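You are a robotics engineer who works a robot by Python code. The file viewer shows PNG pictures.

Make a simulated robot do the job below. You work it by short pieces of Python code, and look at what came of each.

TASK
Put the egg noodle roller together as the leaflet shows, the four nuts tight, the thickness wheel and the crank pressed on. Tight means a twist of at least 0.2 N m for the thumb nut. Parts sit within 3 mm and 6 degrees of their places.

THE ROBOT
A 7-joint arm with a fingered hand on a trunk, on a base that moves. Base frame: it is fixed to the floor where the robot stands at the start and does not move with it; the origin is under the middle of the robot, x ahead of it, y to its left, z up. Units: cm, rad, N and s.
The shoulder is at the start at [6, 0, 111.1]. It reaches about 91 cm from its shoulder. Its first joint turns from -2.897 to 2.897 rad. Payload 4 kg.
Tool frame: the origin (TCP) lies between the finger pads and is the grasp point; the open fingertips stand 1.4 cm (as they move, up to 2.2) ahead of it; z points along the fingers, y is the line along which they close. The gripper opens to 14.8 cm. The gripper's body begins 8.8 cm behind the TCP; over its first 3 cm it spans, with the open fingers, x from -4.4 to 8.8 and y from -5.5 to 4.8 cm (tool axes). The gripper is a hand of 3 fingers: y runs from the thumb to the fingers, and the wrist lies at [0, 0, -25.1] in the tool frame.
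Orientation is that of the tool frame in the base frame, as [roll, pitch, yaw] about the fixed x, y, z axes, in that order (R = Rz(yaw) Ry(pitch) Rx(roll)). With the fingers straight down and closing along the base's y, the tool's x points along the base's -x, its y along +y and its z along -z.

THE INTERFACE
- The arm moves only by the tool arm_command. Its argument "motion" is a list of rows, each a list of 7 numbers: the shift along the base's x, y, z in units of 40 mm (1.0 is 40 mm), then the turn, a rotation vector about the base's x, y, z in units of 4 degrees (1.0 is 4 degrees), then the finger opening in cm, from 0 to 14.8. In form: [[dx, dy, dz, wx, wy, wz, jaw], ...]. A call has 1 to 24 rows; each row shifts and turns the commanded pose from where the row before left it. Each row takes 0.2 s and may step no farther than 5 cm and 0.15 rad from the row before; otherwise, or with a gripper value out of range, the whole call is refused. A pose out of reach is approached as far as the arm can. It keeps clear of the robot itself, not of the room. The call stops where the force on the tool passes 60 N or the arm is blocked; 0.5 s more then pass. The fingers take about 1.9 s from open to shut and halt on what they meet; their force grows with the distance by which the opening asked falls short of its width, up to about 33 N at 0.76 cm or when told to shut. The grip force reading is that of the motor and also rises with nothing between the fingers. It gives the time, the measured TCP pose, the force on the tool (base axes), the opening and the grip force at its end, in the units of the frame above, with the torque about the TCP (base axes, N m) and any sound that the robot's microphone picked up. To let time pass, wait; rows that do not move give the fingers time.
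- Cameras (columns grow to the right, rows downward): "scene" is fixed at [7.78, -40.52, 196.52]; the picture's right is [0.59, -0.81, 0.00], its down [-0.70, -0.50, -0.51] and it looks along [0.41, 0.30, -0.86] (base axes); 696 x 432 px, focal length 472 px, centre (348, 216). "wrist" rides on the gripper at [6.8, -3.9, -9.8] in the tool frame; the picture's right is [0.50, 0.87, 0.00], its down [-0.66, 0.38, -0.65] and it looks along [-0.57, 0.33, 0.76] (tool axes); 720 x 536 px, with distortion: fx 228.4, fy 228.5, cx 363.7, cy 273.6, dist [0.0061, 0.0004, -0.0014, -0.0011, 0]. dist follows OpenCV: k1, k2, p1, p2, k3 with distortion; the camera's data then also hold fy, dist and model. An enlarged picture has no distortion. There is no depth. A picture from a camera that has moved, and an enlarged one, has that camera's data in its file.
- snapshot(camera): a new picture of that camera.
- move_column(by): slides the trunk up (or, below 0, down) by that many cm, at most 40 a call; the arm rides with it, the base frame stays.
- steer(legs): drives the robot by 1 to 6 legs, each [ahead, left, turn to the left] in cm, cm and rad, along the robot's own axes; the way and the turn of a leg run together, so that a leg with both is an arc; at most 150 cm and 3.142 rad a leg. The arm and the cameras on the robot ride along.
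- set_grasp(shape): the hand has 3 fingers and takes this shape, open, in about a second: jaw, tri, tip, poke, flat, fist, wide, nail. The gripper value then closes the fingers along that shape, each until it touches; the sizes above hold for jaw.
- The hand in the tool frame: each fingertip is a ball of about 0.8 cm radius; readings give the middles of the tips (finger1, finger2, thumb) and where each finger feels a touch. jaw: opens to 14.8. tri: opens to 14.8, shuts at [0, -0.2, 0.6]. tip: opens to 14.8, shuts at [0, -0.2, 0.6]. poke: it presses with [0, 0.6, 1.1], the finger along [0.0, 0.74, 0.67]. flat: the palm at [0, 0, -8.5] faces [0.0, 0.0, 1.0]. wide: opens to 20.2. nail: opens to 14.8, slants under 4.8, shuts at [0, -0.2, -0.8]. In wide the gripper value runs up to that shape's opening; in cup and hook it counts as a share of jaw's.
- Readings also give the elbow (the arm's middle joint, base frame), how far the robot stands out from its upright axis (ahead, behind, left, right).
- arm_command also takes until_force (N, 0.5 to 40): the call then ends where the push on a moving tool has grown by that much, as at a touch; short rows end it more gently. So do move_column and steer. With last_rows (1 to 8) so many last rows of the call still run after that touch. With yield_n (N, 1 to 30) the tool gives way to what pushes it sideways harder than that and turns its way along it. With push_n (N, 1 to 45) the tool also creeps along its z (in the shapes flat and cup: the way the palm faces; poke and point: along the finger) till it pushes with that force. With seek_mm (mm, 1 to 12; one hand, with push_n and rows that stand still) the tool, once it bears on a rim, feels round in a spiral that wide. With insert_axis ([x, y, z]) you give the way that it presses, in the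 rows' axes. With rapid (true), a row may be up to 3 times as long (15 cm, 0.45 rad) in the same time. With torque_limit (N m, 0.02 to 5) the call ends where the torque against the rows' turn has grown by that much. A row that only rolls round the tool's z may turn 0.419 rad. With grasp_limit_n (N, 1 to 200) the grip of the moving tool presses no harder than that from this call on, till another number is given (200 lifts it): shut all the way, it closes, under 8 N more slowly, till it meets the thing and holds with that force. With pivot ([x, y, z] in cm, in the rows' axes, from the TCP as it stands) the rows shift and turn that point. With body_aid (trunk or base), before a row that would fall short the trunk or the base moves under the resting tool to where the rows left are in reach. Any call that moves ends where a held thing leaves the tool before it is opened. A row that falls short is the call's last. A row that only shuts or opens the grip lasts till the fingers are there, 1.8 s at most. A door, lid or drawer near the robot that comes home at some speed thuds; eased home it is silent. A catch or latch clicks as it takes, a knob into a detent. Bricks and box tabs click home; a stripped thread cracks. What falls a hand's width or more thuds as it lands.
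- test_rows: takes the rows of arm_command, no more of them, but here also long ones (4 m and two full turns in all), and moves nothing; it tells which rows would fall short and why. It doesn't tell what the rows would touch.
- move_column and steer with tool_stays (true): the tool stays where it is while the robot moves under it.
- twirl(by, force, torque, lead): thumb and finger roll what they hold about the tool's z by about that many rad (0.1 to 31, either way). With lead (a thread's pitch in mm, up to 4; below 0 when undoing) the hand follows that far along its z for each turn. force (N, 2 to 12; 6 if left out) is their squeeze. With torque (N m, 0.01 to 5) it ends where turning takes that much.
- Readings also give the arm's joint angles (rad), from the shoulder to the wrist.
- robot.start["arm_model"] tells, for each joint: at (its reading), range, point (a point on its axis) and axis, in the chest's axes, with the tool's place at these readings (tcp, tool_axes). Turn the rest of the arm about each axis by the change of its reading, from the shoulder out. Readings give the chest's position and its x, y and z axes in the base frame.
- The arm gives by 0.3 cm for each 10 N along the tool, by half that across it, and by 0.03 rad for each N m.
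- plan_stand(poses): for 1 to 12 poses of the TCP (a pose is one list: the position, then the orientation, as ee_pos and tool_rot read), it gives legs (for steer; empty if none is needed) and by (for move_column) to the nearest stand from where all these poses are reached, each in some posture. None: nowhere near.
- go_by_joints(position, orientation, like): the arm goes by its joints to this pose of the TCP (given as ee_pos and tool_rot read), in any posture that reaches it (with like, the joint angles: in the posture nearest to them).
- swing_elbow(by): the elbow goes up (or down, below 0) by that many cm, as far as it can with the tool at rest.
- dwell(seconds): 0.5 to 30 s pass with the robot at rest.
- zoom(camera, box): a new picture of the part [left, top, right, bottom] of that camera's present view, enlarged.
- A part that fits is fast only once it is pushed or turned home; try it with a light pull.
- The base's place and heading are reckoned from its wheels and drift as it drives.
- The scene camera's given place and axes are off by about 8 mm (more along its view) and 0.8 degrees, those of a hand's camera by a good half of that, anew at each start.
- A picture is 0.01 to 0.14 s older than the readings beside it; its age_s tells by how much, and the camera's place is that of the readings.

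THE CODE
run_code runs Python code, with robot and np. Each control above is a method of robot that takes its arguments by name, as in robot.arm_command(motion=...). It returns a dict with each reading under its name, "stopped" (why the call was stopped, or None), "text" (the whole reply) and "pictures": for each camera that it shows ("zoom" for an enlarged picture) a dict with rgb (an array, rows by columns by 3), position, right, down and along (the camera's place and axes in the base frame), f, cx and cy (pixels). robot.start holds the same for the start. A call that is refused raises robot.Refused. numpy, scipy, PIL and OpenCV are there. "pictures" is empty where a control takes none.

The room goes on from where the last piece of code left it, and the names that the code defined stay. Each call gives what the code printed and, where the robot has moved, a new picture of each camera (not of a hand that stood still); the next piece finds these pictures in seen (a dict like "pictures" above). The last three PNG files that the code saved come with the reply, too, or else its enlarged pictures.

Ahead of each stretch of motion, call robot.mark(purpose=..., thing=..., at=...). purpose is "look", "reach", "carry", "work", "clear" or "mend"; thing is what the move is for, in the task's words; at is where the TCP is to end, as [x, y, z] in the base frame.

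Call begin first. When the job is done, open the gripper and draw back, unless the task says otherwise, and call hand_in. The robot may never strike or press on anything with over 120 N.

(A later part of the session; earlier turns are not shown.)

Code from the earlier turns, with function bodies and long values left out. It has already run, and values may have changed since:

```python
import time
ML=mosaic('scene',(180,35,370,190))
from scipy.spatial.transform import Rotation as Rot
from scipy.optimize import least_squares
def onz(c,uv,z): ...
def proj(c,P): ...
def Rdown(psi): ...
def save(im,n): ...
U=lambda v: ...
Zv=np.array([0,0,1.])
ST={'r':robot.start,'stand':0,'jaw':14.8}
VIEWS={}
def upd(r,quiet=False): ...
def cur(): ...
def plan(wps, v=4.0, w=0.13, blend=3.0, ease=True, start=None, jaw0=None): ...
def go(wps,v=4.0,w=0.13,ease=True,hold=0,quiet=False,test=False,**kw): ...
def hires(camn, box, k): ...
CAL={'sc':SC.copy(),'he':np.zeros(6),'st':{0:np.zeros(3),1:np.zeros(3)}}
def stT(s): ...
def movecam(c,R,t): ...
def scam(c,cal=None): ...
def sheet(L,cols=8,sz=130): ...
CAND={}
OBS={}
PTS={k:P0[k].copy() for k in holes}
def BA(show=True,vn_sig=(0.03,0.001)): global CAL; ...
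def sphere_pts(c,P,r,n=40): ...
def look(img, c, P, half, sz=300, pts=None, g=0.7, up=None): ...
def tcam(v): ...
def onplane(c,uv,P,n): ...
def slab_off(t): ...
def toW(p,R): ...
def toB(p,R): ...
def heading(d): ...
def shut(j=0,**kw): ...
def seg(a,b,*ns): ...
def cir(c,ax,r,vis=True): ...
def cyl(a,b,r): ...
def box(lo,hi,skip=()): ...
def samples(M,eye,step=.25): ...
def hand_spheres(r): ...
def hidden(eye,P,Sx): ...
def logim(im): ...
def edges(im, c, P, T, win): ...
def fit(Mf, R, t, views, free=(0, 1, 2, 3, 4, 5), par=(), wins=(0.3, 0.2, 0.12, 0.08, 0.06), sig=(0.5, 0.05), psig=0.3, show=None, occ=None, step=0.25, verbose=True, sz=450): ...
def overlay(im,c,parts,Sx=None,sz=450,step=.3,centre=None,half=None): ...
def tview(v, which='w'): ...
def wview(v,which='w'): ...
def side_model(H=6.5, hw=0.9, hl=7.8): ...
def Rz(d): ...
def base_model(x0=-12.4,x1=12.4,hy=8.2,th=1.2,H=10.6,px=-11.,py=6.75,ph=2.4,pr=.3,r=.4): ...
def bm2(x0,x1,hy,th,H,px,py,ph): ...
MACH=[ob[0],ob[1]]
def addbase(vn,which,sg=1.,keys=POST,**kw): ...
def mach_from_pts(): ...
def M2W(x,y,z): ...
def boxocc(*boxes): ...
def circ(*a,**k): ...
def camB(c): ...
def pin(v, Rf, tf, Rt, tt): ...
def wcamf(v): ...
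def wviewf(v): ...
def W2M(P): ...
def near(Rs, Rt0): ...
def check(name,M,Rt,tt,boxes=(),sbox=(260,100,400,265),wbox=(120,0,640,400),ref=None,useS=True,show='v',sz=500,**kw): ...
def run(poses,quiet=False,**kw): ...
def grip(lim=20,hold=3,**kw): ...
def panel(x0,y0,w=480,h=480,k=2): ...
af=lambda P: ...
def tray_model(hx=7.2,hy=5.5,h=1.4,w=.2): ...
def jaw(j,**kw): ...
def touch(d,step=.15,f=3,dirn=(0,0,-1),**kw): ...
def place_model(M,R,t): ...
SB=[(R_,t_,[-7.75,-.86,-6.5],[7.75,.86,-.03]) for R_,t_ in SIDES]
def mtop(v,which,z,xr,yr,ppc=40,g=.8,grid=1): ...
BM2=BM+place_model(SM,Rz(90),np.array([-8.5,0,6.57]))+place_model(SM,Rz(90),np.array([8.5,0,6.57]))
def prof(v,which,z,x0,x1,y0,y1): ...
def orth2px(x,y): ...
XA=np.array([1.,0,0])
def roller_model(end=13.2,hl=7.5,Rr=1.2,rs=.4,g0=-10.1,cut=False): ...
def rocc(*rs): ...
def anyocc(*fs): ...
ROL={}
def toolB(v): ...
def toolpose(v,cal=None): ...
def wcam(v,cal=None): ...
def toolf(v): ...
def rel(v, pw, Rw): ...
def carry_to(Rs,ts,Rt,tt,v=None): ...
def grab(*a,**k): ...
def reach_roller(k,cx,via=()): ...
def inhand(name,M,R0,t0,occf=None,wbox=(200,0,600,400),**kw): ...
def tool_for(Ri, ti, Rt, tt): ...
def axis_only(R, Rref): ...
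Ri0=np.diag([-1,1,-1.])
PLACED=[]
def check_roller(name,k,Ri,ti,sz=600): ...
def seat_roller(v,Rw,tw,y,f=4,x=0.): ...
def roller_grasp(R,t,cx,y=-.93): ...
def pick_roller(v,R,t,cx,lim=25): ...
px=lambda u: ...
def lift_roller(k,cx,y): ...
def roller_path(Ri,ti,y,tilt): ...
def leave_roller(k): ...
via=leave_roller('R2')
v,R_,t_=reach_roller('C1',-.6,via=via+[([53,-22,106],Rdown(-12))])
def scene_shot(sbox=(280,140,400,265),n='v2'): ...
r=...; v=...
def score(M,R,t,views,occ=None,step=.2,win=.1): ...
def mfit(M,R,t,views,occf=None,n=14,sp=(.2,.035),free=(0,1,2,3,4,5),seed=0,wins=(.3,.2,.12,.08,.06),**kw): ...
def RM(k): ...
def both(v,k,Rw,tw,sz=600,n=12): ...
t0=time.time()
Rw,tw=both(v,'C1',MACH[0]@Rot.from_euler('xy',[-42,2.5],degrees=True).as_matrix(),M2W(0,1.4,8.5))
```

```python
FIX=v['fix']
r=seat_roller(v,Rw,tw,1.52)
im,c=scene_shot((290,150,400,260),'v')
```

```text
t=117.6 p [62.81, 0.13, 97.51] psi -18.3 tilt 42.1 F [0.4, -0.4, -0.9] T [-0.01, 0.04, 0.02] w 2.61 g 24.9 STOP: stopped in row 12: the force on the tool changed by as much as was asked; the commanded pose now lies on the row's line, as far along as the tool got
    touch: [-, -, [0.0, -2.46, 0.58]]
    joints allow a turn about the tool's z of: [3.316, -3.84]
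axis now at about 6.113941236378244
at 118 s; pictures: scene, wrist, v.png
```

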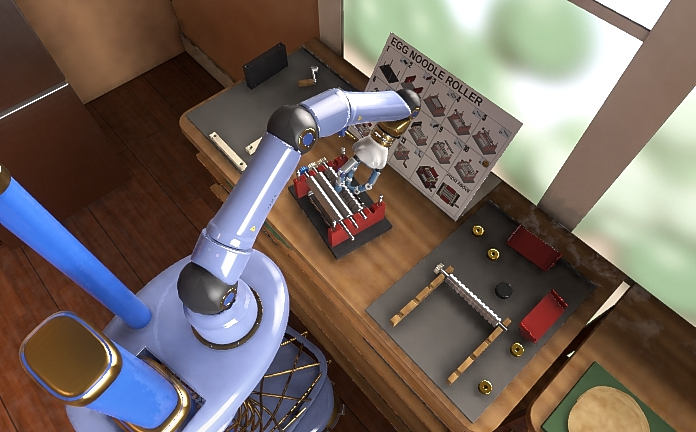

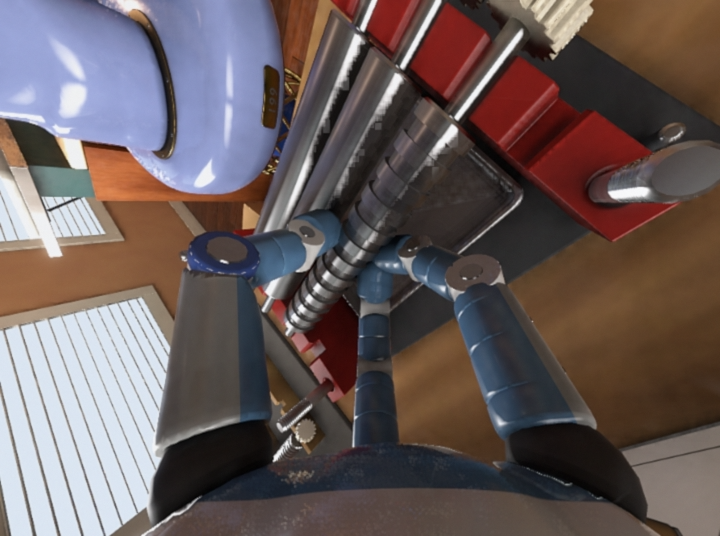

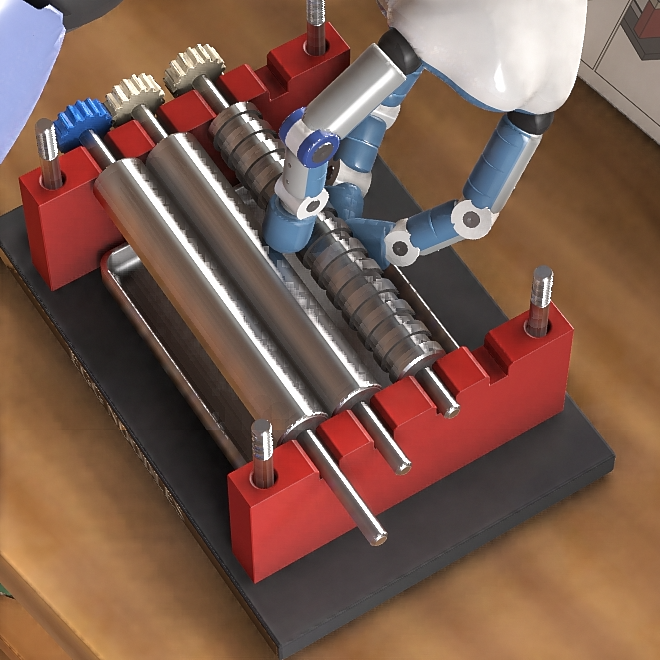

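```python
via=leave_roller('C1');PLACED.append((MACH[0],M2W(0,1.5,6.12)))
v,R_,t_=reach_roller('C2',-.6,via=via+[([61,-23,106],Rdown(-12))])
print(t_-ROL['C2']['t'])
ok=np.linalg.norm(t_-ROL['C2']['t']-[.07,-.08,.17])<.25
if ok:
    r=pick_roller(v,R_,t_,-.6)
    robot.mark(purpose='carry',thing='cutter',at=toB(M2W(0,4.8,6.5),np.eye(3))[0].tolist())
    p,Rc=cur();r=run([(p+[0,0,d],Rc,0) for d in(.3,1,2,3.2,4)]);print(r['fingertips'])
    v=grab('C2i',wbox=(200,0,600,400),wk=3,sbox=(430,240,530,350));p,R=toolpose(v)
    vs=[wview(v),wview(v,'s')]
    Rw,tw=mfit(RM('C2'),R@Ri0,p+R@[-.6,-1,.6],vs[:1],lambda R,t:rocc((R,t)),step=.3)
    Ri,ti=axis_only(R.T@Rw,Ri0),R.T@(tw-p);print(ti,Ri[:,0])
    save(np.hstack([overlay(a,b,[(RM('C2'),Rw,tw)],c,450,.5) for a,b,c in vs]),'v')
    wps=roller_path(Ri,ti,4.1,42);go(wps+[(wps[-1][0]-[0,0,2.4],None)],test=True)
```

```text
t=122.6 p [58.49, -39.91, 96.73] psi -12.3 tilt 0.3 F [-0.3, 0.3, 0.7] T [-0.01, 0.01, -0.02] w 5.17 g 0.1 
    joints allow a turn about the tool's z of: [4.189, -2.793]
fit: n 960 inl 0.97 t [ 57.17 -40.67  93.27] dt [0.14 0.08 0.14] drot [0.   0.   0.06] par [] sd [0.01, 0.0, 0.01, 0.06]
[[2.96, 1.68, 0.59], [-2.85, 1.74, 0.59], [0.04, -3.39, 0.61]]
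[0.14 0.08 0.14]
t=124.2 p [58.34, -39.93, 93.78] psi -11.8 tilt 0.2 F [0.3, 0.9, 0.3] T [-0.02, -0.01, -0.01] w 5.02 g 0.0 
    joints allow a turn about the tool's z of: [4.189, -2.793]
t=127.1 p [58.35, -39.94, 93.74] psi -12.0 tilt 0.3 F [0.4, -0.1, -0.1] T [0.01, -0.03, -0.05] w 2.52 g 25.4 
    mean force: [0.12, -0.09, 0.2]
    touch: [-, [-0.02, 0.43, 0.42], [0.0, -2.31, 0.59]]
    joints allow a turn about the tool's z of: [4.189, -2.793]
tips [[0.75, 0.59, 0.2], [-0.32, 0.62, 0.41], [-0.05, -2.82, 0.7]]
t=129.1 p [58.5, -39.95, 97.84] psi -11.8 tilt 0.3 F [-0.3, 0.0, -2.5] T [-0.02, -0.01, 0.04] w 2.52 g 25.2 
    touch: [-, [-0.04, 0.39, 0.42], [0.01, -2.32, 0.56]]
    joints allow a turn about the tool's z of: [4.189, -2.793]
[[0.75, 0.59, 0.2], [-0.32, 0.62, 0.41], [-0.05, -2.82, 0.7]]
scores [572, 569, 559, 514, 284, 263, 262, 234] spread of best 3 [0. 0. 0.]
[-0.54 -1.01  0.46] [-1.    0.02 -0.02]
14 every row is in reach
fingertips at the last pose, as now bent (base frame): [[65.4, -0.5, 97.1], [64.9, -1.3, 96.9], [62.6, -0.1, 99.0]]
at 129 s; pictures: scene, wrist, v.png
```

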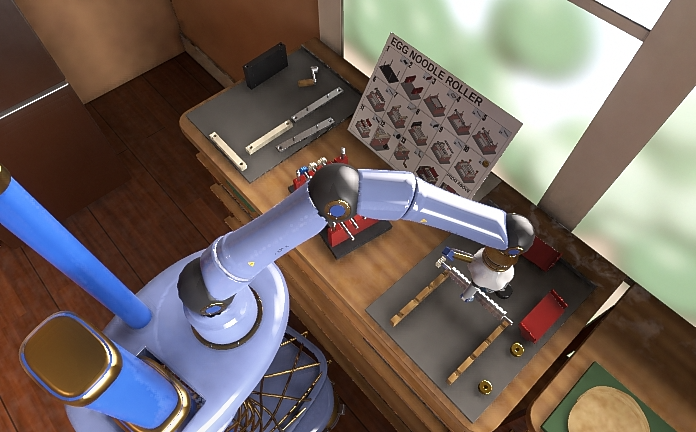

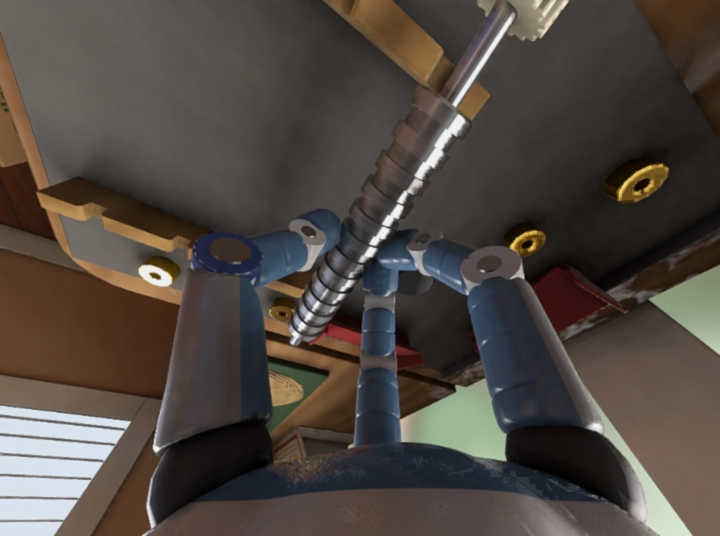

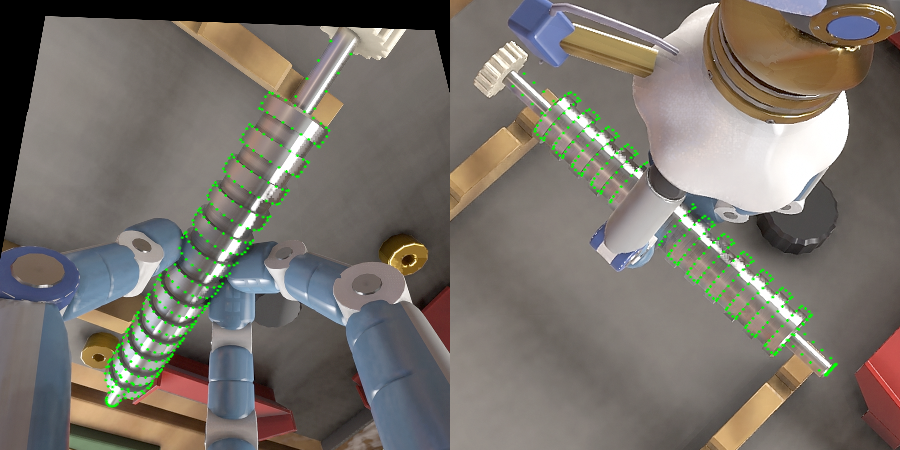

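```python
r=go(wps,v=3.2,w=.1);print(r['joint angles'])
v,Rw,tw=check_roller('C2p','C2',Ri,ti);Rw,tw=both(v,'C2',Rw,tw,sz=500)
```

```text
t=132.3 p [64.34, -5.27, 106.39] psi -21.9 tilt 40.9 F [0.6, -0.9, -2.5] T [-0.01, -0.03, 0.0] w 2.52 g 25.4 
    touch: [-, -, [-0.01, -2.26, 0.57]]
    out of reach, approached as far as the arm can: row 13 (row 13: joint 6 at its end (1 is at the shoulder); short by 0.8 cm and 0.017 rad)
    joints allow a turn about the tool's z of: [2.793, -3.316]
[0.311, 0.871, 0.152, 0.967, 0.038, 2.009, 0.227]
fit: n 329 inl 0.86 t [60.02 -0.04 91.78] dt [ 0.04 -0.16  0.17] drot [0.   0.   0.01] par [] sd [0.01, 0.01, 0.03, 0.06]
fit: n 938 inl 0.95 t [ 63.04  -5.59 106.49] dt [ 0.02 -0.   -0.05] drot [0.08 2.24 1.42] par [] sd [0.01, 0.0, 0.01, 1.6, 4.28, 0.07]
shaft at [-4.29  4.67 14.79]
shaft at [12.71  5.17 14.96]
centre [ 4.21  4.92 14.88]
scores [863, 850, 849, 849, 843, 839, 838, 834] spread of best 3 [0.   0.   0.01]
[array([-4.31,  4.7 , 14.86]), array([ 4.19,  4.94, 14.92]), array([12.69,  5.18, 14.97])]
at 132 s; pictures: scene, wrist, v.png
```

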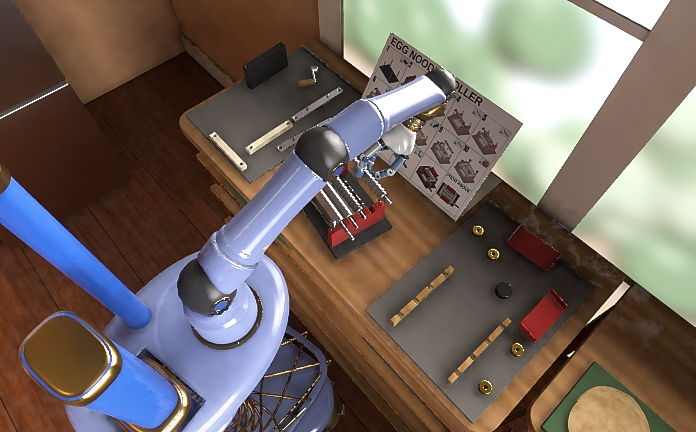

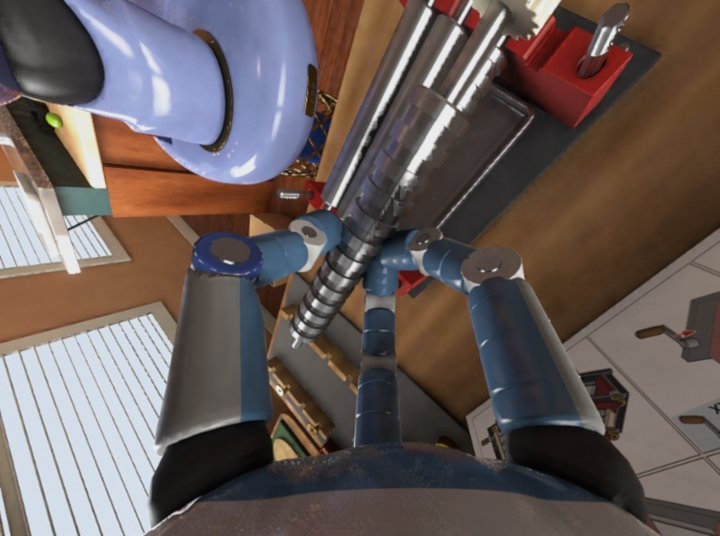

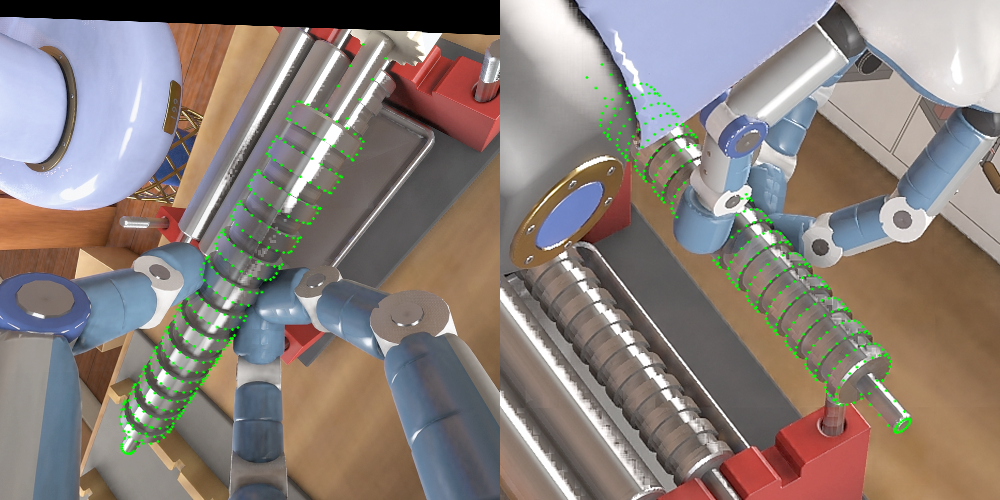

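```python
FIX=v['fix'];p,R=toolf(v);Ri,ti=axis_only(R.T@Rw,Ri0),R.T@(tw-p)
Rt=MACH[0]@Rot.from_euler('x',-39.5,degrees=True).as_matrix()
pn,Rn=rel(v,*tool_for(Ri,ti,Rt,M2W(0,4.1,8.6)))
wps=[(pn+[0,0,4.2],Rn),(pn,Rn)];go(wps+[(pn-[0,0,2.4],Rn)],test=True)
r=go(wps,v=2.5,w=.05);print(r['joint angles'])
v,Rw,tw=check_roller('C2q','C2',Ri,ti);Rw,tw=both(v,'C2',Rw,tw,sz=500)
```

```text
4 every row is in reach
fingertips at the last pose, as now bent (base frame): [[65.6, -0.6, 97.2], [65.2, -1.4, 96.9], [62.7, -0.1, 99.0]]
t=133.7 p [65.01, -1.03, 100.13] psi -23.2 tilt 39.5 F [0.3, 0.6, -3.4] T [0.0, -0.02, 0.02] w 2.52 g 24.9 
    touch: [-, -, [-0.02, -2.28, 0.61]]
    joints allow a turn about the tool's z of: [3.142, -3.84]
[0.258, 0.901, 0.155, 1.101, 0.084, 1.805, 0.291]
fit: n 359 inl 0.84 t [59.92  0.03 91.93] dt [-0.06 -0.09  0.31] drot [0.   0.   0.02] par [] sd [0.01, 0.01, 0.01, 0.05]
fit: n 940 inl 0.96 t [ 63.83  -1.41 100.04] dt [-0.02 -0.01 -0.05] drot [-0.09  0.57  0.25] par [] sd [0.01, 0.0, 0.01, 3.16, 8.12, 0.07]
shaft at [-8.47  4.11  8.38]
shaft at [8.53 4.17 8.48]
centre [0.03 4.14 8.43]
scores [836, 827, 824, 820, 820, 812, 651, 568] spread of best 3 [0.02 0.01 0.03]
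[array([-8.5 ,  4.15,  8.48]), array([-0.  ,  4.17,  8.49]), array([8.5 , 4.19, 8.5 ])]
at 134 s; pictures: scene, wrist, v.png
```

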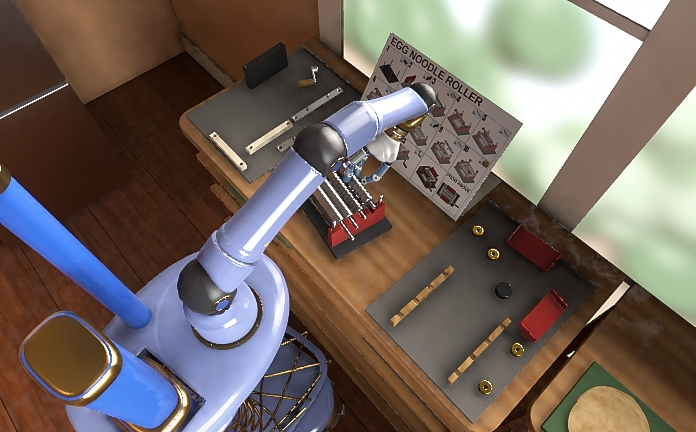

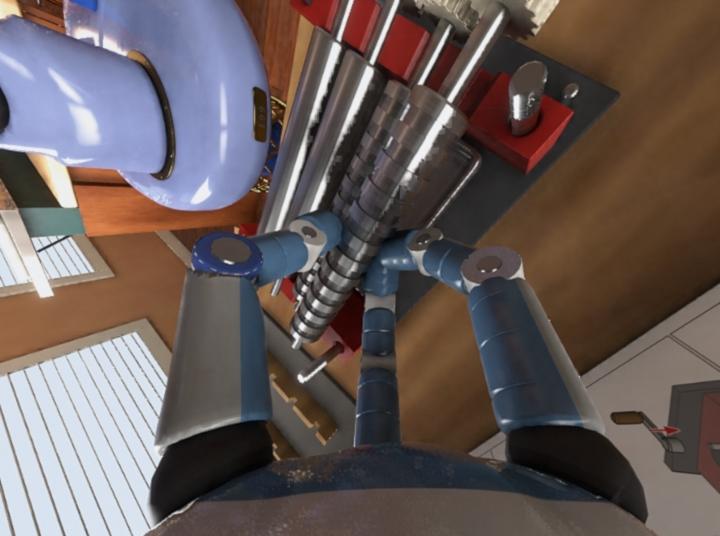

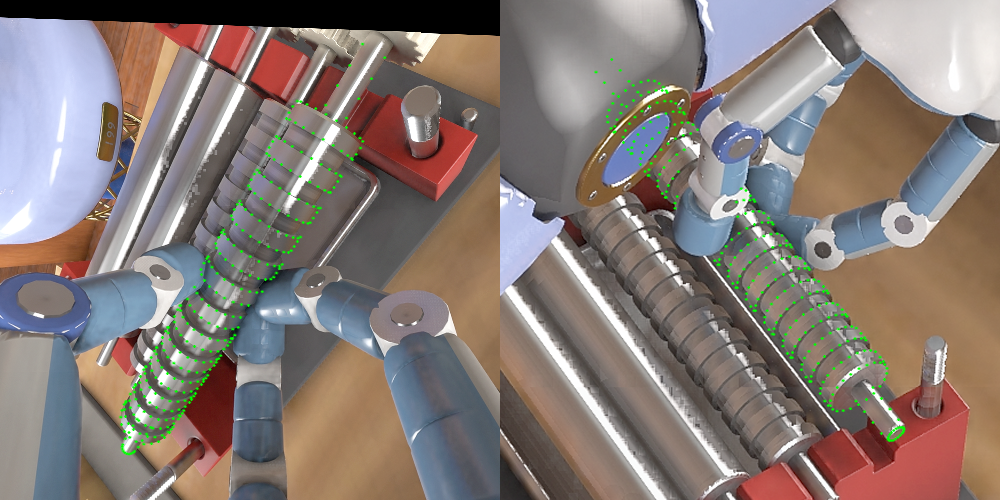

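```python
Rt=MACH[0]@Rot.from_euler('x',-43.5,degrees=True).as_matrix();Rw=axis_only(Rw,MACH[0]@Rot.from_euler('x',-39.5,degrees=True).as_matrix())
pn,Rn=carry_to(Rw,tw,Rt,M2W(0,4.12,8.1),v)
mid=plan([(pn,Rn)],v=.4,w=.03,ease=False)[0]
r=run(mid+[(pn-[0,0,d],Rn,0) for d in np.cumsum([.15,.2,.25,.3,.3,.3,.3,.25,.2,.2])],until_force=4)
print('axis now at about',8.1-(pn[2]-r['ee_pos'][2]),r['joint angles'])
im,c=scene_shot((310,150,400,250),'v')
```

```text
t=136.5 p [64.97, -1.09, 97.85] psi -23.3 tilt 43.8 F [-0.2, 0.0, -2.8] T [-0.05, -0.04, -0.01] w 2.54 g 25.4 STOP: stopped in row 12: the force on the tool changed by as much as was asked; the commanded pose now lies on the row's line, as far along as the tool got
    touch: [-, -, [-0.07, -2.32, 0.6]]
    joints allow a turn about the tool's z of: [3.142, -3.84]
axis now at about 6.284663536675515 [0.258, 0.99, 0.152, 1.033, 0.091, 1.857, 0.288]
at 137 s; pictures: scene, wrist, v.png
```

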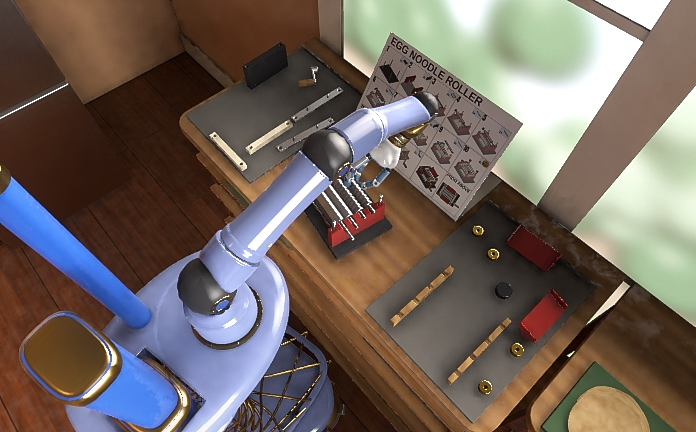

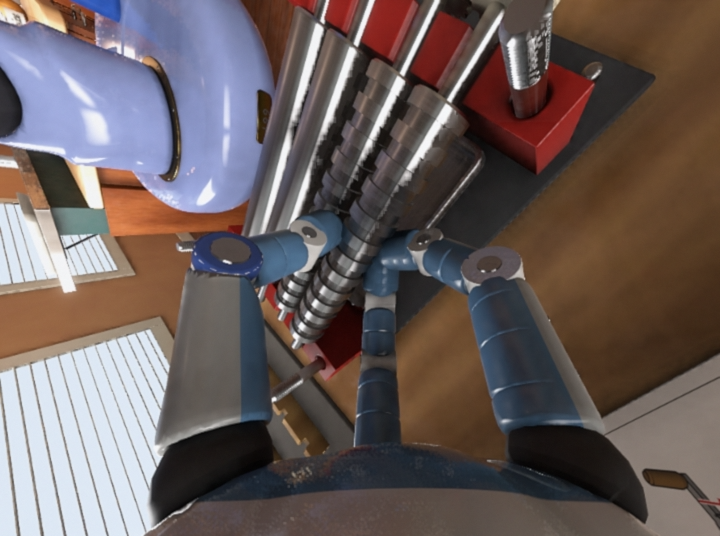

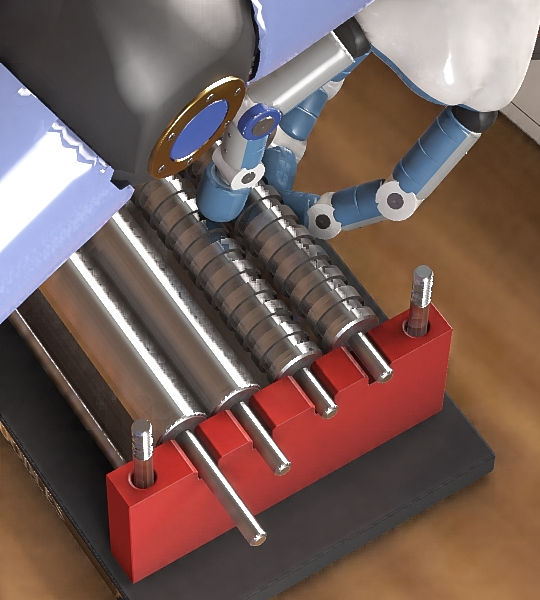

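```python
robot.mark(purpose='clear',thing='cutter',at=[62,-1,107])
jaw(5.0);p,R=cur();del ROL['C2'];PLACED.append((MACH[0],M2W(0,4.1,6.12)))
def slerp(Ra,Rb,s): return Rot.from_rotvec(Rot.from_matrix(Rb@Ra.T).as_rotvec()*s).as_matrix()@Ra
Rv=Rdown(-23);p1=p-R[:,2]*2.8
wps=[(p1,slerp(R,Rv,.12)),(p1+[-.5,0,3.5],slerp(R,Rv,.5)),([60,-1,107],Rdown(-45),5.5)]
go(wps,test=True);r=go(wps,v=3,w=.12)
v=grab('rall',wbox=(0,0,720,420),wk=3,sbox=(280,140,400,265))
robot.mark(purpose='reach',thing='cap',at=[67.2,29.5,92.6])
x,y,h=ST['r']['robot x, y, heading'];d=Rz(-np.degrees(h))@[22.3-x,33.3-y,0]
r=upd(robot.steer(legs=[[float(d[0]),float(d[1]),0]]));ST['stand']=3;CAL['st'][3]=np.zeros(3);print(r['robot x, y, heading'],r['joint angles'])
v=grab('c0',wbox=(0,0,720,420),wk=3,sbox=(280,140,400,265))
L=[]
for k in['capA_1','capA_2','capB_1','capB_2','barA_1','barA_2','barB_1','cover_1']:
    uv,Q,pv=circ(v['wi'],wcam(v),PTS[k],.58,1.0);CAND['c0',k]=uv;L.append((k,pv));print(k,Q-PTS[k])
save(sheet(L,8,130),'v');save(v['si'],'v2')
```

```text
9 every row is in reach
fingertips at the last pose, as now bent (base frame): [[63.2, -0.2, 106.6], [59.0, -4.4, 106.5], [57.6, 1.3, 106.5]]
t=140.3 p [59.88, -1.18, 107.06] psi -45.1 tilt 0.4 F [0.3, 0.1, 0.2] T [-0.01, 0.02, -0.03] w 5.38 g 0.0 
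    joints allow a turn about the tool's z of: [2.269, -3.84]
t=142.7 p [67.56, 30.08, 107.16] psi -45.0 tilt 0.3 F [-0.8, 0.6, 0.5] T [0.0, -0.02, 0.01] w 5.38 g 0.1 
[22.28, 33.41, 0.005] [0.157, 0.152, 0.066, 1.901, -0.01, 1.084, 0.707]
capA_1 [-0.03  0.33  0.  ]
capA_2 [-0.19  0.43  0.  ]
capB_1 [-0.04  0.34  0.  ]
capB_2 [0.  0.4 0. ]
barA_1 [0.01 0.37 0.  ]
barA_2 [0.7  1.01 0.  ]
barB_1 [-0.    0.42  0.  ]
cover_1 [nan nan nan]
at 143 s; pictures: scene, wrist, v.png, v2.png
```

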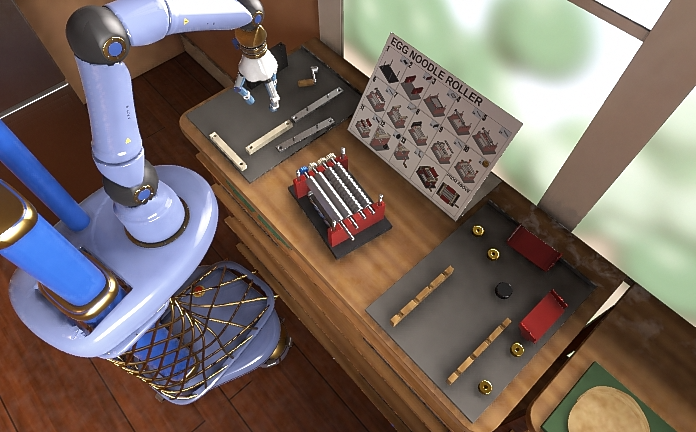

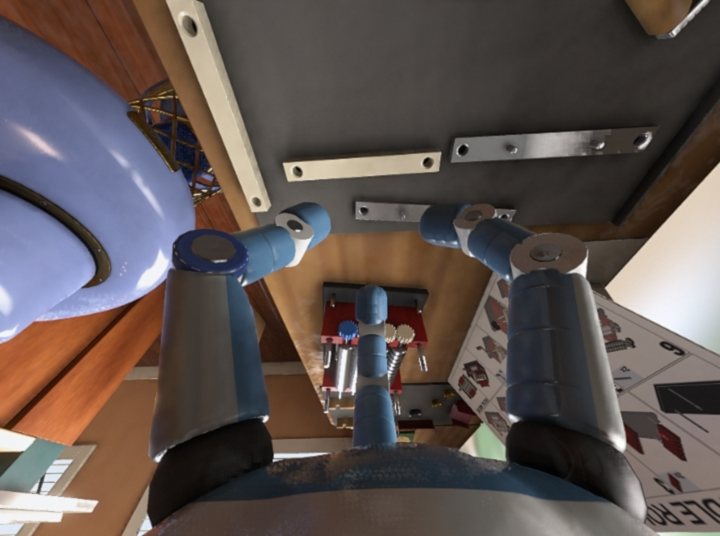

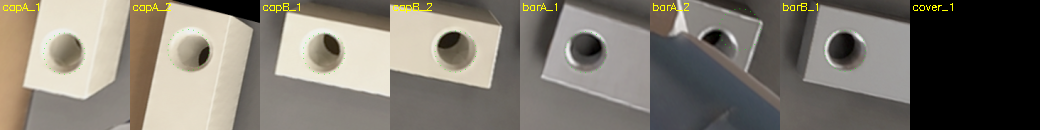

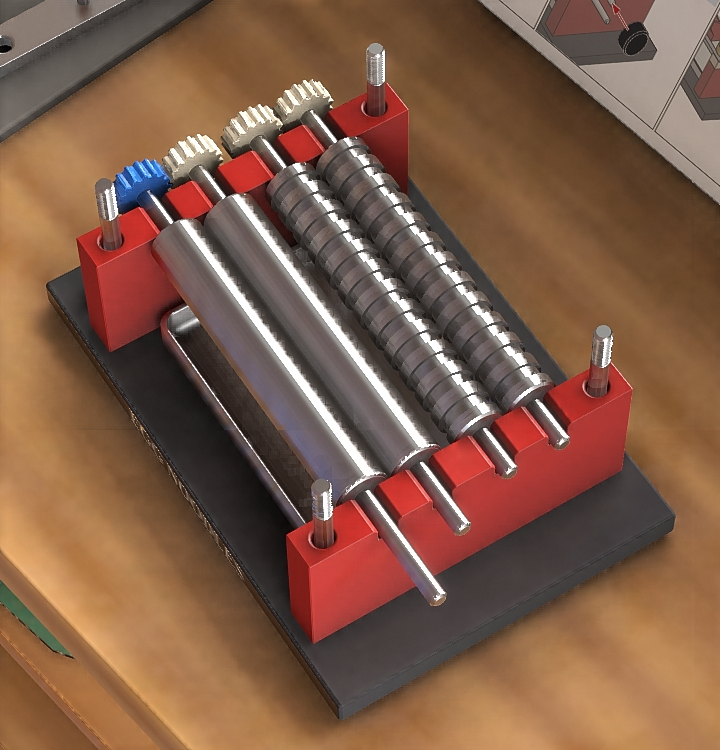

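```python
for k in['capA_1','capA_2','capB_1','capB_2','barA_1','barB_1']: OBS['c0','w',k]=(CAND['c0',k],1.5)
def setstand(v,pairs):
    # pairs: (seen with the present stand offset, true)
    s=v['stand'];R0_,t0_=stT(CAL['st'][s]);A=(np.array([a for a,b in pairs])-t0_)@R0_;B=np.array([b for a,b in pairs])
    f=lambda x:((A@stT(x)[0].T+stT(x)[1])-B)[:,:2].ravel()
    o=least_squares(lambda x:np.r_[f(x),(x[2]-CAL['st'][s][2])*3],CAL['st'][s]);CAL['st'][s]=o.x;print('stand',s,o.x[:2],np.degrees(o.x[2]),'res',np.abs(f(o.x)).max())
setstand(v,[(onz(wcam(v),CAND['c0',k],PTS[k][2]),PTS[k]) for k in['capA_1','capA_2','capB_1','capB_2','barA_1','barB_1']])
def cap_model(H=1.45,hw=.9,hl=7.8,hh=6.6):
    return box([-hl,-hw,-H],[hl,hw,0])+[cir([s*hh,0,0],Zv,.58) for s in(-1,1)]
def bar_model(H=.7,hw=.9,hl=9.5,pxx=3.8,ph=1.0,pr=.25):
    M=box([-hl,-hw,-H],[hl,hw,0])+[cir([s*8.5,0,0],Zv,.58) for s in(-1,1)]
    for s in(-1,1): M+=[cyl([s*pxx,0,.05],[s*pxx,0,ph-.15],pr),cir([s*pxx,0,0],Zv,pr,'near'),cir([s*pxx,0,ph],Zv,pr-.1)]
    return M
def part0(k):
    a,b=PTS[k+'_1'],PTS[k+'_2'];return Rz(heading(b-a)),(a+b)/2
sv=(ML,scam(VIEWS['sL']['sc']),None)
o=fit(lambda H,hw,hl:cap_model(H,hw,hl),*part0('capB'),[wview(v),sv,wview(VIEWS['a1'])],par=(1.45,.9,7.8),free=(0,1,2,5),wins=(.2,.12,.08,.06));CAPP=o[2]
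o=fit(bar_model,*part0('barA'),[wview(v),sv,wview(VIEWS['a1']),wview(VIEWS['a0'])],par=(.7,.9,9.5,3.8,1.0,.25),free=(0,1,2,5),wins=(.3,.2,.12,.08,.06),step=.12,show='v',sz=380);BARP=o[2]
```

```text
stand 3 [-0.13 -0.35] -0.31201700054565024 res 0.09182933614879829
fit: n 648 inl 1.00 t [67.07 30.18 92.44] dt [-0.    0.04 -0.03] drot [ 0.    0.   -0.03] par [1.53 0.9  7.82] sd [0.02, 0.01, 0.02, 0.1, 0.04, 0.01, 0.02]
fit: n 1989 inl 0.97 t [74.16 22.56 91.61] dt [ 0.14  0.03 -0.1 ] drot [0.   0.   0.15] par [0.01 1.11 9.51 3.87 0.86 0.17] sd [0.01, 0.01, 0.01, 0.05, 0.02, 0.01, 0.02, 0.02, 0.05, 0.02]
at 143 s; pictures: v.png
```

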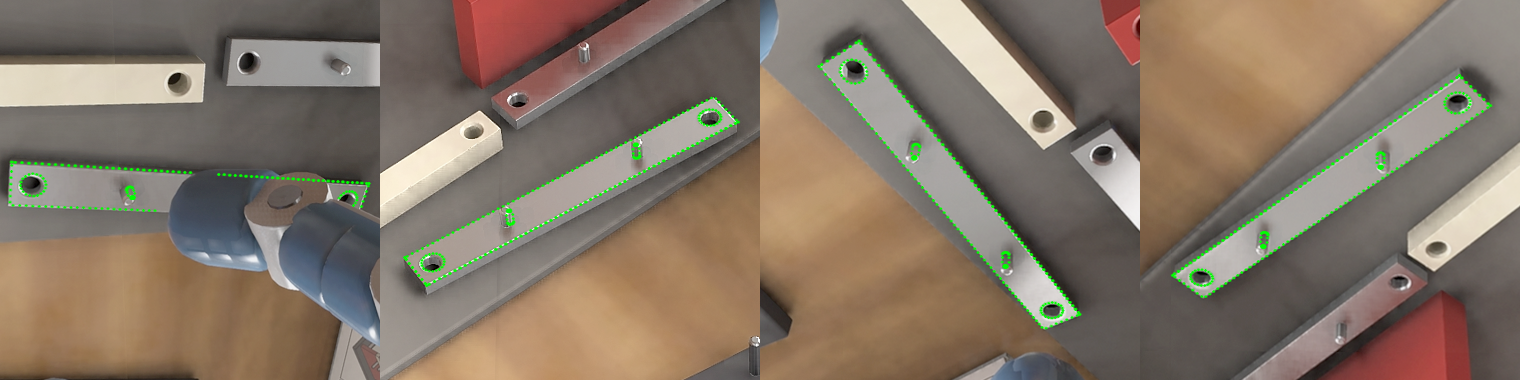

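```python
CM=cap_model(1.5,.9,7.8)
def slab_grasp(k,psi_hint,y=-.75,z=92.62):
    R,t=part0(k);h=heading(R[:,0])-90
    if abs((h-psi_hint+180)%360-180)>90:h+=180
    Rg=Rdown(h);return toB(np.r_[t[:2],z]-Rg[:,1]*y,Rg)
pb,Rb=slab_grasp('capB',-100)
robot.mark(purpose='reach',thing='cap',at=pb.tolist())
r=go([(pb+[0,0,4],Rb,4.6),(pb+[0,0,1.0],Rb,4.6)],v=3)
v=grab('c1',wbox=(200,0,600,400),wk=3)
Rc_,tc_=fit(CM,*part0('capB'),[wview(v)],free=(0,1,2,5),wins=(.3,.2,.12,.08),show='v');p,R=toolpose(v);print(R.T@(tc_-p))
```

```text
t=145.2 p [66.91, 29.81, 93.52] psi -100.7 tilt 0.2 F [0.7, 0.1, -0.6] T [0.02, -0.01, -0.02] w 4.59 g 0.0 
    joints allow a turn about the tool's z of: [2.269, -5.585]
fit: n 245 inl 0.92 t [67.01 30.26 92.47] dt [-0.06  0.12 -0.  ] drot [ 0.    0.   -0.01] par [] sd [0.01, 0.01, 0.02, 0.07]
[-0.14 -0.85  1.07]
at 145 s; pictures: scene, wrist, v.png
```

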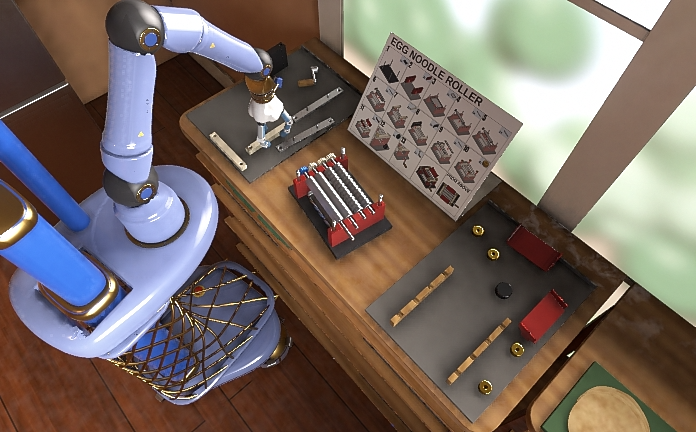

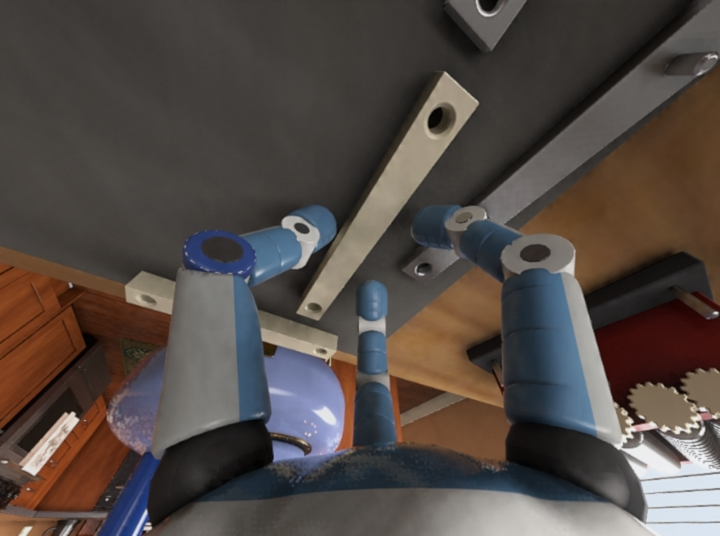

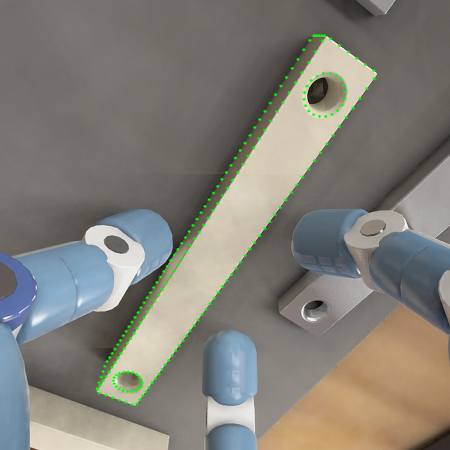

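```python
FL=np.diag([1,-1,-1.])
def down_and_grip(v,tc,ytool,ztop,lim,j=4.4):
    p,R=toolpose(v);d=R.T@(tc-p)-[0,ytool,ztop];pc,Rc=cur();pn=pc+Rc@d;dz=pc[2]-pn[2]
    r=run([(pn+[0,0,dz*s],Rc,j) for s in(.65,.3,.1,0)],until_force=3)
    return grip(lim,4)
ALLR=lambda:rocc(*PLACED)
STATIC=list(SB)+[(MACH[0],MACH[1],[-7.3,-5.6,0],[7.3,5.6,1.4])]
def check_part(name,M,Ri,ti,lo,hi,sbox=(270,110,410,265),wbox=(100,0,700,420),sz=500,n=8,useS=True,sp=(.15,.03),ref=None):
    v=grab(name,wbox=wbox,wk=3,sbox=sbox);p,R=toolpose(v);R0_,t0_=R@Ri,p+R@ti
    oc=anyocc(boxocc(*STATIC,(R0_,t0_,np.array(lo)-.2,np.array(hi)+.2)),ALLR())
    Rf,tf=fit(ref or BM2,MACH[0],MACH[1],[wview(v)],step=.2,occ=oc,free=(0,1,2,5),wins=(.5,.3,.2,.12,.08,.06));pin(v,Rf,tf,*MACH)
    p,R=toolf(v);R0_,t0_=R@Ri,p+R@ti;vs=[wviewf(v)]+([wview(v,'s')] if useS else [])
    Rw,tw=mfit(M,R0_,t0_,vs,lambda R,t:anyocc(boxocc(*STATIC),ALLR()),n=n,sp=sp,step=.25)
    save(np.hstack([overlay(a,b,[(M,Rw,tw)],c,sz,.4) for a,b,c in vs]),'v')
    print('in tool',R.T@(tw-p),np.degrees(Rot.from_matrix(R.T@Rw@Ri.T).as_rotvec()))
    return v,Rw,tw
r=down_and_grip(v,tc_,-.8,.12,12)
robot.mark(purpose='carry',thing='cap',at=M2W(-7.7,0,8.1).tolist())
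p,R=cur();RP=Rdown(heading(MACH[0][:,0]));ti=np.array([0,-.85,.05])
pb,Rb=toB(M2W(-8.5,0,10.62+.9+1.5)-RP@ti,RP)
r=go([(p+[0,0,3],R),(p+[-1,-5,11],None),(pb+[.5,5,2],Rb),(pb,Rb)],v=3.5);print(r['fingertips'])
v,Rw,tw=check_part('c2',CM,FL,ti,[-7.8,-.9,-1.5],[7.8,.9,0])
for s in(-1,1): print('hole bottom',W2M(tw+Rw@[s*6.6,0,-1.5]))
```

```text
t=146.2 p [66.85, 29.79, 92.52] psi -100.7 tilt 0.0 F [0.1, 0.6, -0.5] T [0.0, -0.01, 0.0] w 4.48 g 0.0 
    joints allow a turn about the tool's z of: [2.269, -5.585]
t=148.6 p [66.84, 29.79, 92.48] psi -100.7 tilt 0.0 F [0.2, -0.7, -0.5] T [-0.01, 0.01, 0.0] w 2.11 g 12.1 
    mean force: [0.19, -0.13, 0.08]
    touch: [[0.28, 0.25, 0.37], [-0.32, 0.25, 0.42], [0.07, -1.76, 0.47]]
    joints allow a turn about the tool's z of: [2.269, -5.585]
tips [[0.63, 0.5, 0.36], [-0.56, 0.46, 0.5], [-0.01, -2.39, 0.58]]
t=151.2 p [62.76, 7.39, 104.82] psi -111.0 tilt 0.2 F [-0.3, 0.2, -2.0] T [-0.02, 0.0, -0.04] w 2.1 g 12.1 
    touch: [[0.3, 0.21, 0.45], -, [-0.01, -1.84, 0.53]]
    joints allow a turn about the tool's z of: [1.92, -5.236]
[[0.54, 0.46, 0.41], [-0.56, 0.46, 0.5], [-0.01, -2.39, 0.58]]
fit: n 402 inl 0.97 t [59.99  0.07 91.83] dt [ 0.   -0.04  0.22] drot [0.   0.   0.03] par [] sd [0.01, 0.01, 0.02, 0.04]
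scores [303, 302, 301, 301, 301, 300, 185, 175] spread of best 3 [0. 0. 0.]
in tool [ 0.02 -0.94  0.01] [-2.57 -0.86 -0.09]
hole bottom [-8.36 -6.6  11.59]
hole bottom [-8.37  6.6  11.39]
at 151 s; pictures: scene, wrist, v.png
```

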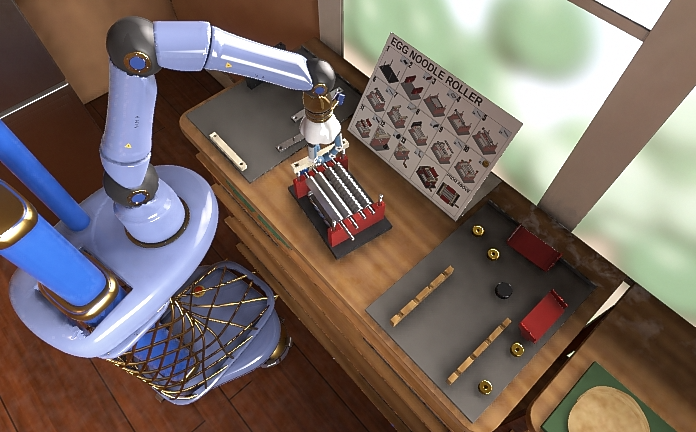

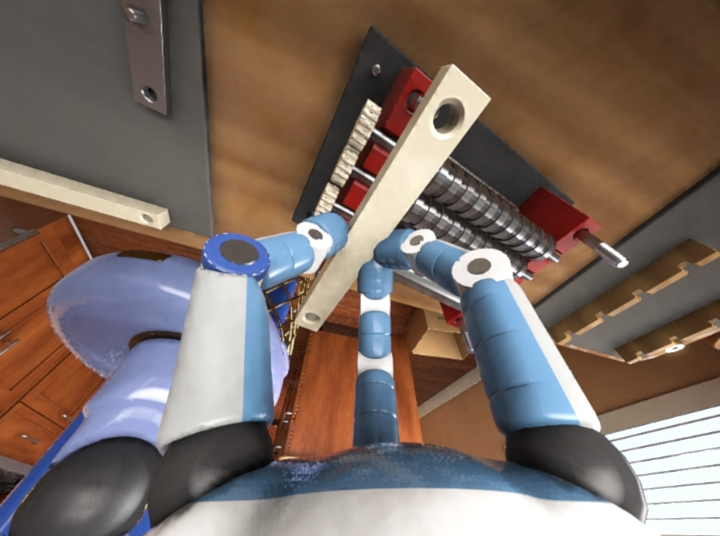

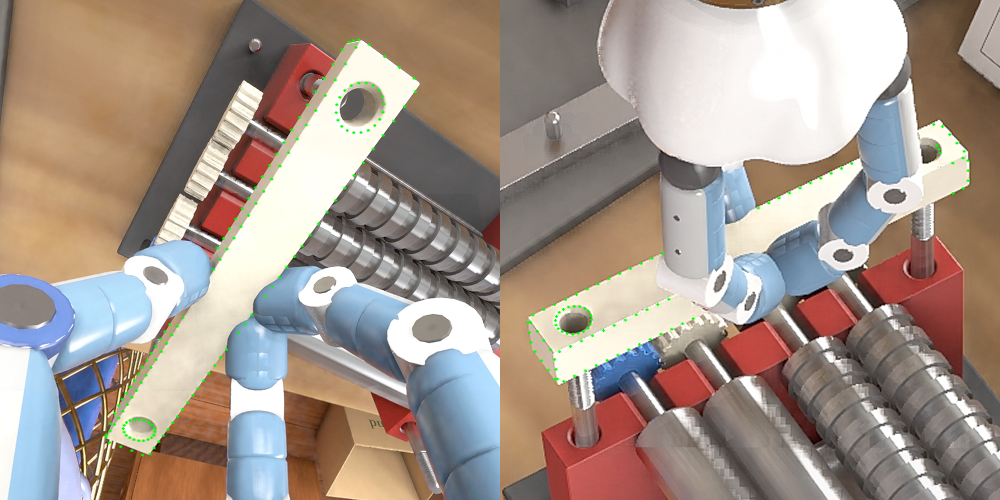

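```python
def slide_on(v,Rw,tw,Rt,xy,ztop0,ztop1,f=5,j=0,extra=.3):
    # ztop0: height of the part's origin just before it meets the posts; ztop1: when seated
    pn,Rn=carry_to(Rw,tw,Rt,M2W(*xy,ztop0),v)
    mid=plan([(pn,Rn)],v=.45,w=.025,ease=False)[0];D=ztop0-ztop1+extra
    st=[.15,.2,.25,.3];rest=D-sum(st)-.6;n=max(1,int(np.ceil(rest/.5)));st+=[rest/n]*n+[.3,.3]
    r=run(mid+[(pn-[0,0,d],Rn,j) for d in np.cumsum(st)],until_force=f)
    print('above the seat by about %.2f'%(ztop0-(pn[2]-r['ee_pos'][2])-ztop1));return r
FIX=v['fix']
r=slide_on(v,Rw,tw,near(Rw,MACH[0]@Rz(90)),(-8.5,0),10.62+.3+1.5,6.57+1.5)
```

```text
t=154.8 p [62.82, 7.6, 100.01] psi -111.3 tilt 2.8 F [0.6, 0.0, -1.2] T [0.01, 0.01, -0.01] w 2.17 g 12.3 STOP: stopped in row 15: the force on the tool changed by as much as was asked; the commanded pose now lies on the row's line, as far along as the tool got
    touch: [-, -, [0.02, -1.91, 0.52]]
    joints allow a turn about the tool's z of: [2.618, -5.236]
above the seat by about 0.15
at 155 s; pictures: scene, wrist
```

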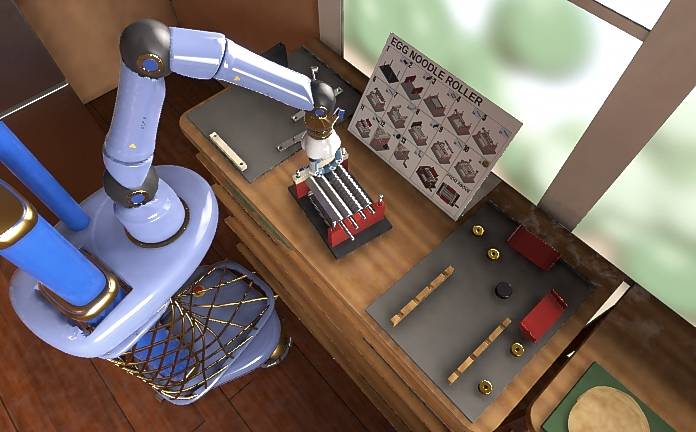

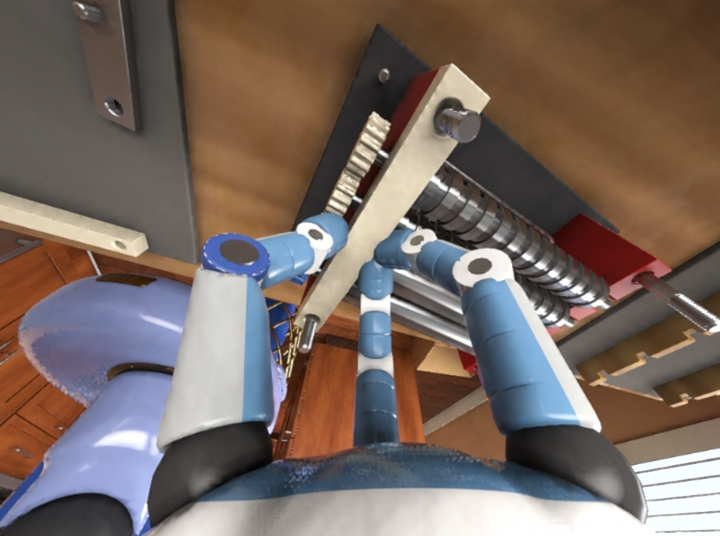

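```python
robot.mark(purpose='clear',thing='cap',at=[62.8,7.6,105])
p,R=cur();r=run([(p+[0,0,.05],R,3.2),(p+[0,0,.35],R,3.9),(p+[0,0,.8],R,4.6)],quiet=True)
CAPS=[(MACH[0]@Rz(90),M2W(s*8.5,0,8.07)) for s in(-1,1)]
pb,Rb=slab_grasp('capA',-12)
robot.mark(purpose='reach',thing='cap',at=pb.tolist())
p,R=cur()
r=go([(p+[0,0,4.5],R),([60,20,105],Rdown(-70)),(pb+[0,-1,5.5],Rb,4.6),(pb+[0,0,1.0],Rb,4.6)],v=3.5,w=.14)
v=grab('c3',wbox=(200,0,600,400),wk=3,sbox=(280,140,400,265))
Rc_,tc_=fit(CM,*part0('capA'),[wview(v)],free=(0,1,2,5),wins=(.3,.2,.12,.08),show='v');p,R=toolpose(v);print(R.T@(tc_-p))
save(overlay(v['si'],scam(v['sc']),[(CM,*CAPS[0])],None,450,.5),'v2')
```

```text
t=160.6 p [56.84, 36.33, 93.57] psi -11.7 tilt 0.3 F [0.2, 0.1, 0.1] T [0.0, 0.0, -0.01] w 4.64 g 0.1 
    joints allow a turn about the tool's z of: [2.793, -3.491]
fit: n 240 inl 0.81 t [56.22 36.16 92.41] dt [ 0.07  0.04 -0.07] drot [ 0.    0.   -0.11] par [] sd [0.01, 0.02, 0.03, 0.08]
[ 0.1  -0.66  1.21]
at 161 s; pictures: scene, wrist, v.png, v2.png
```

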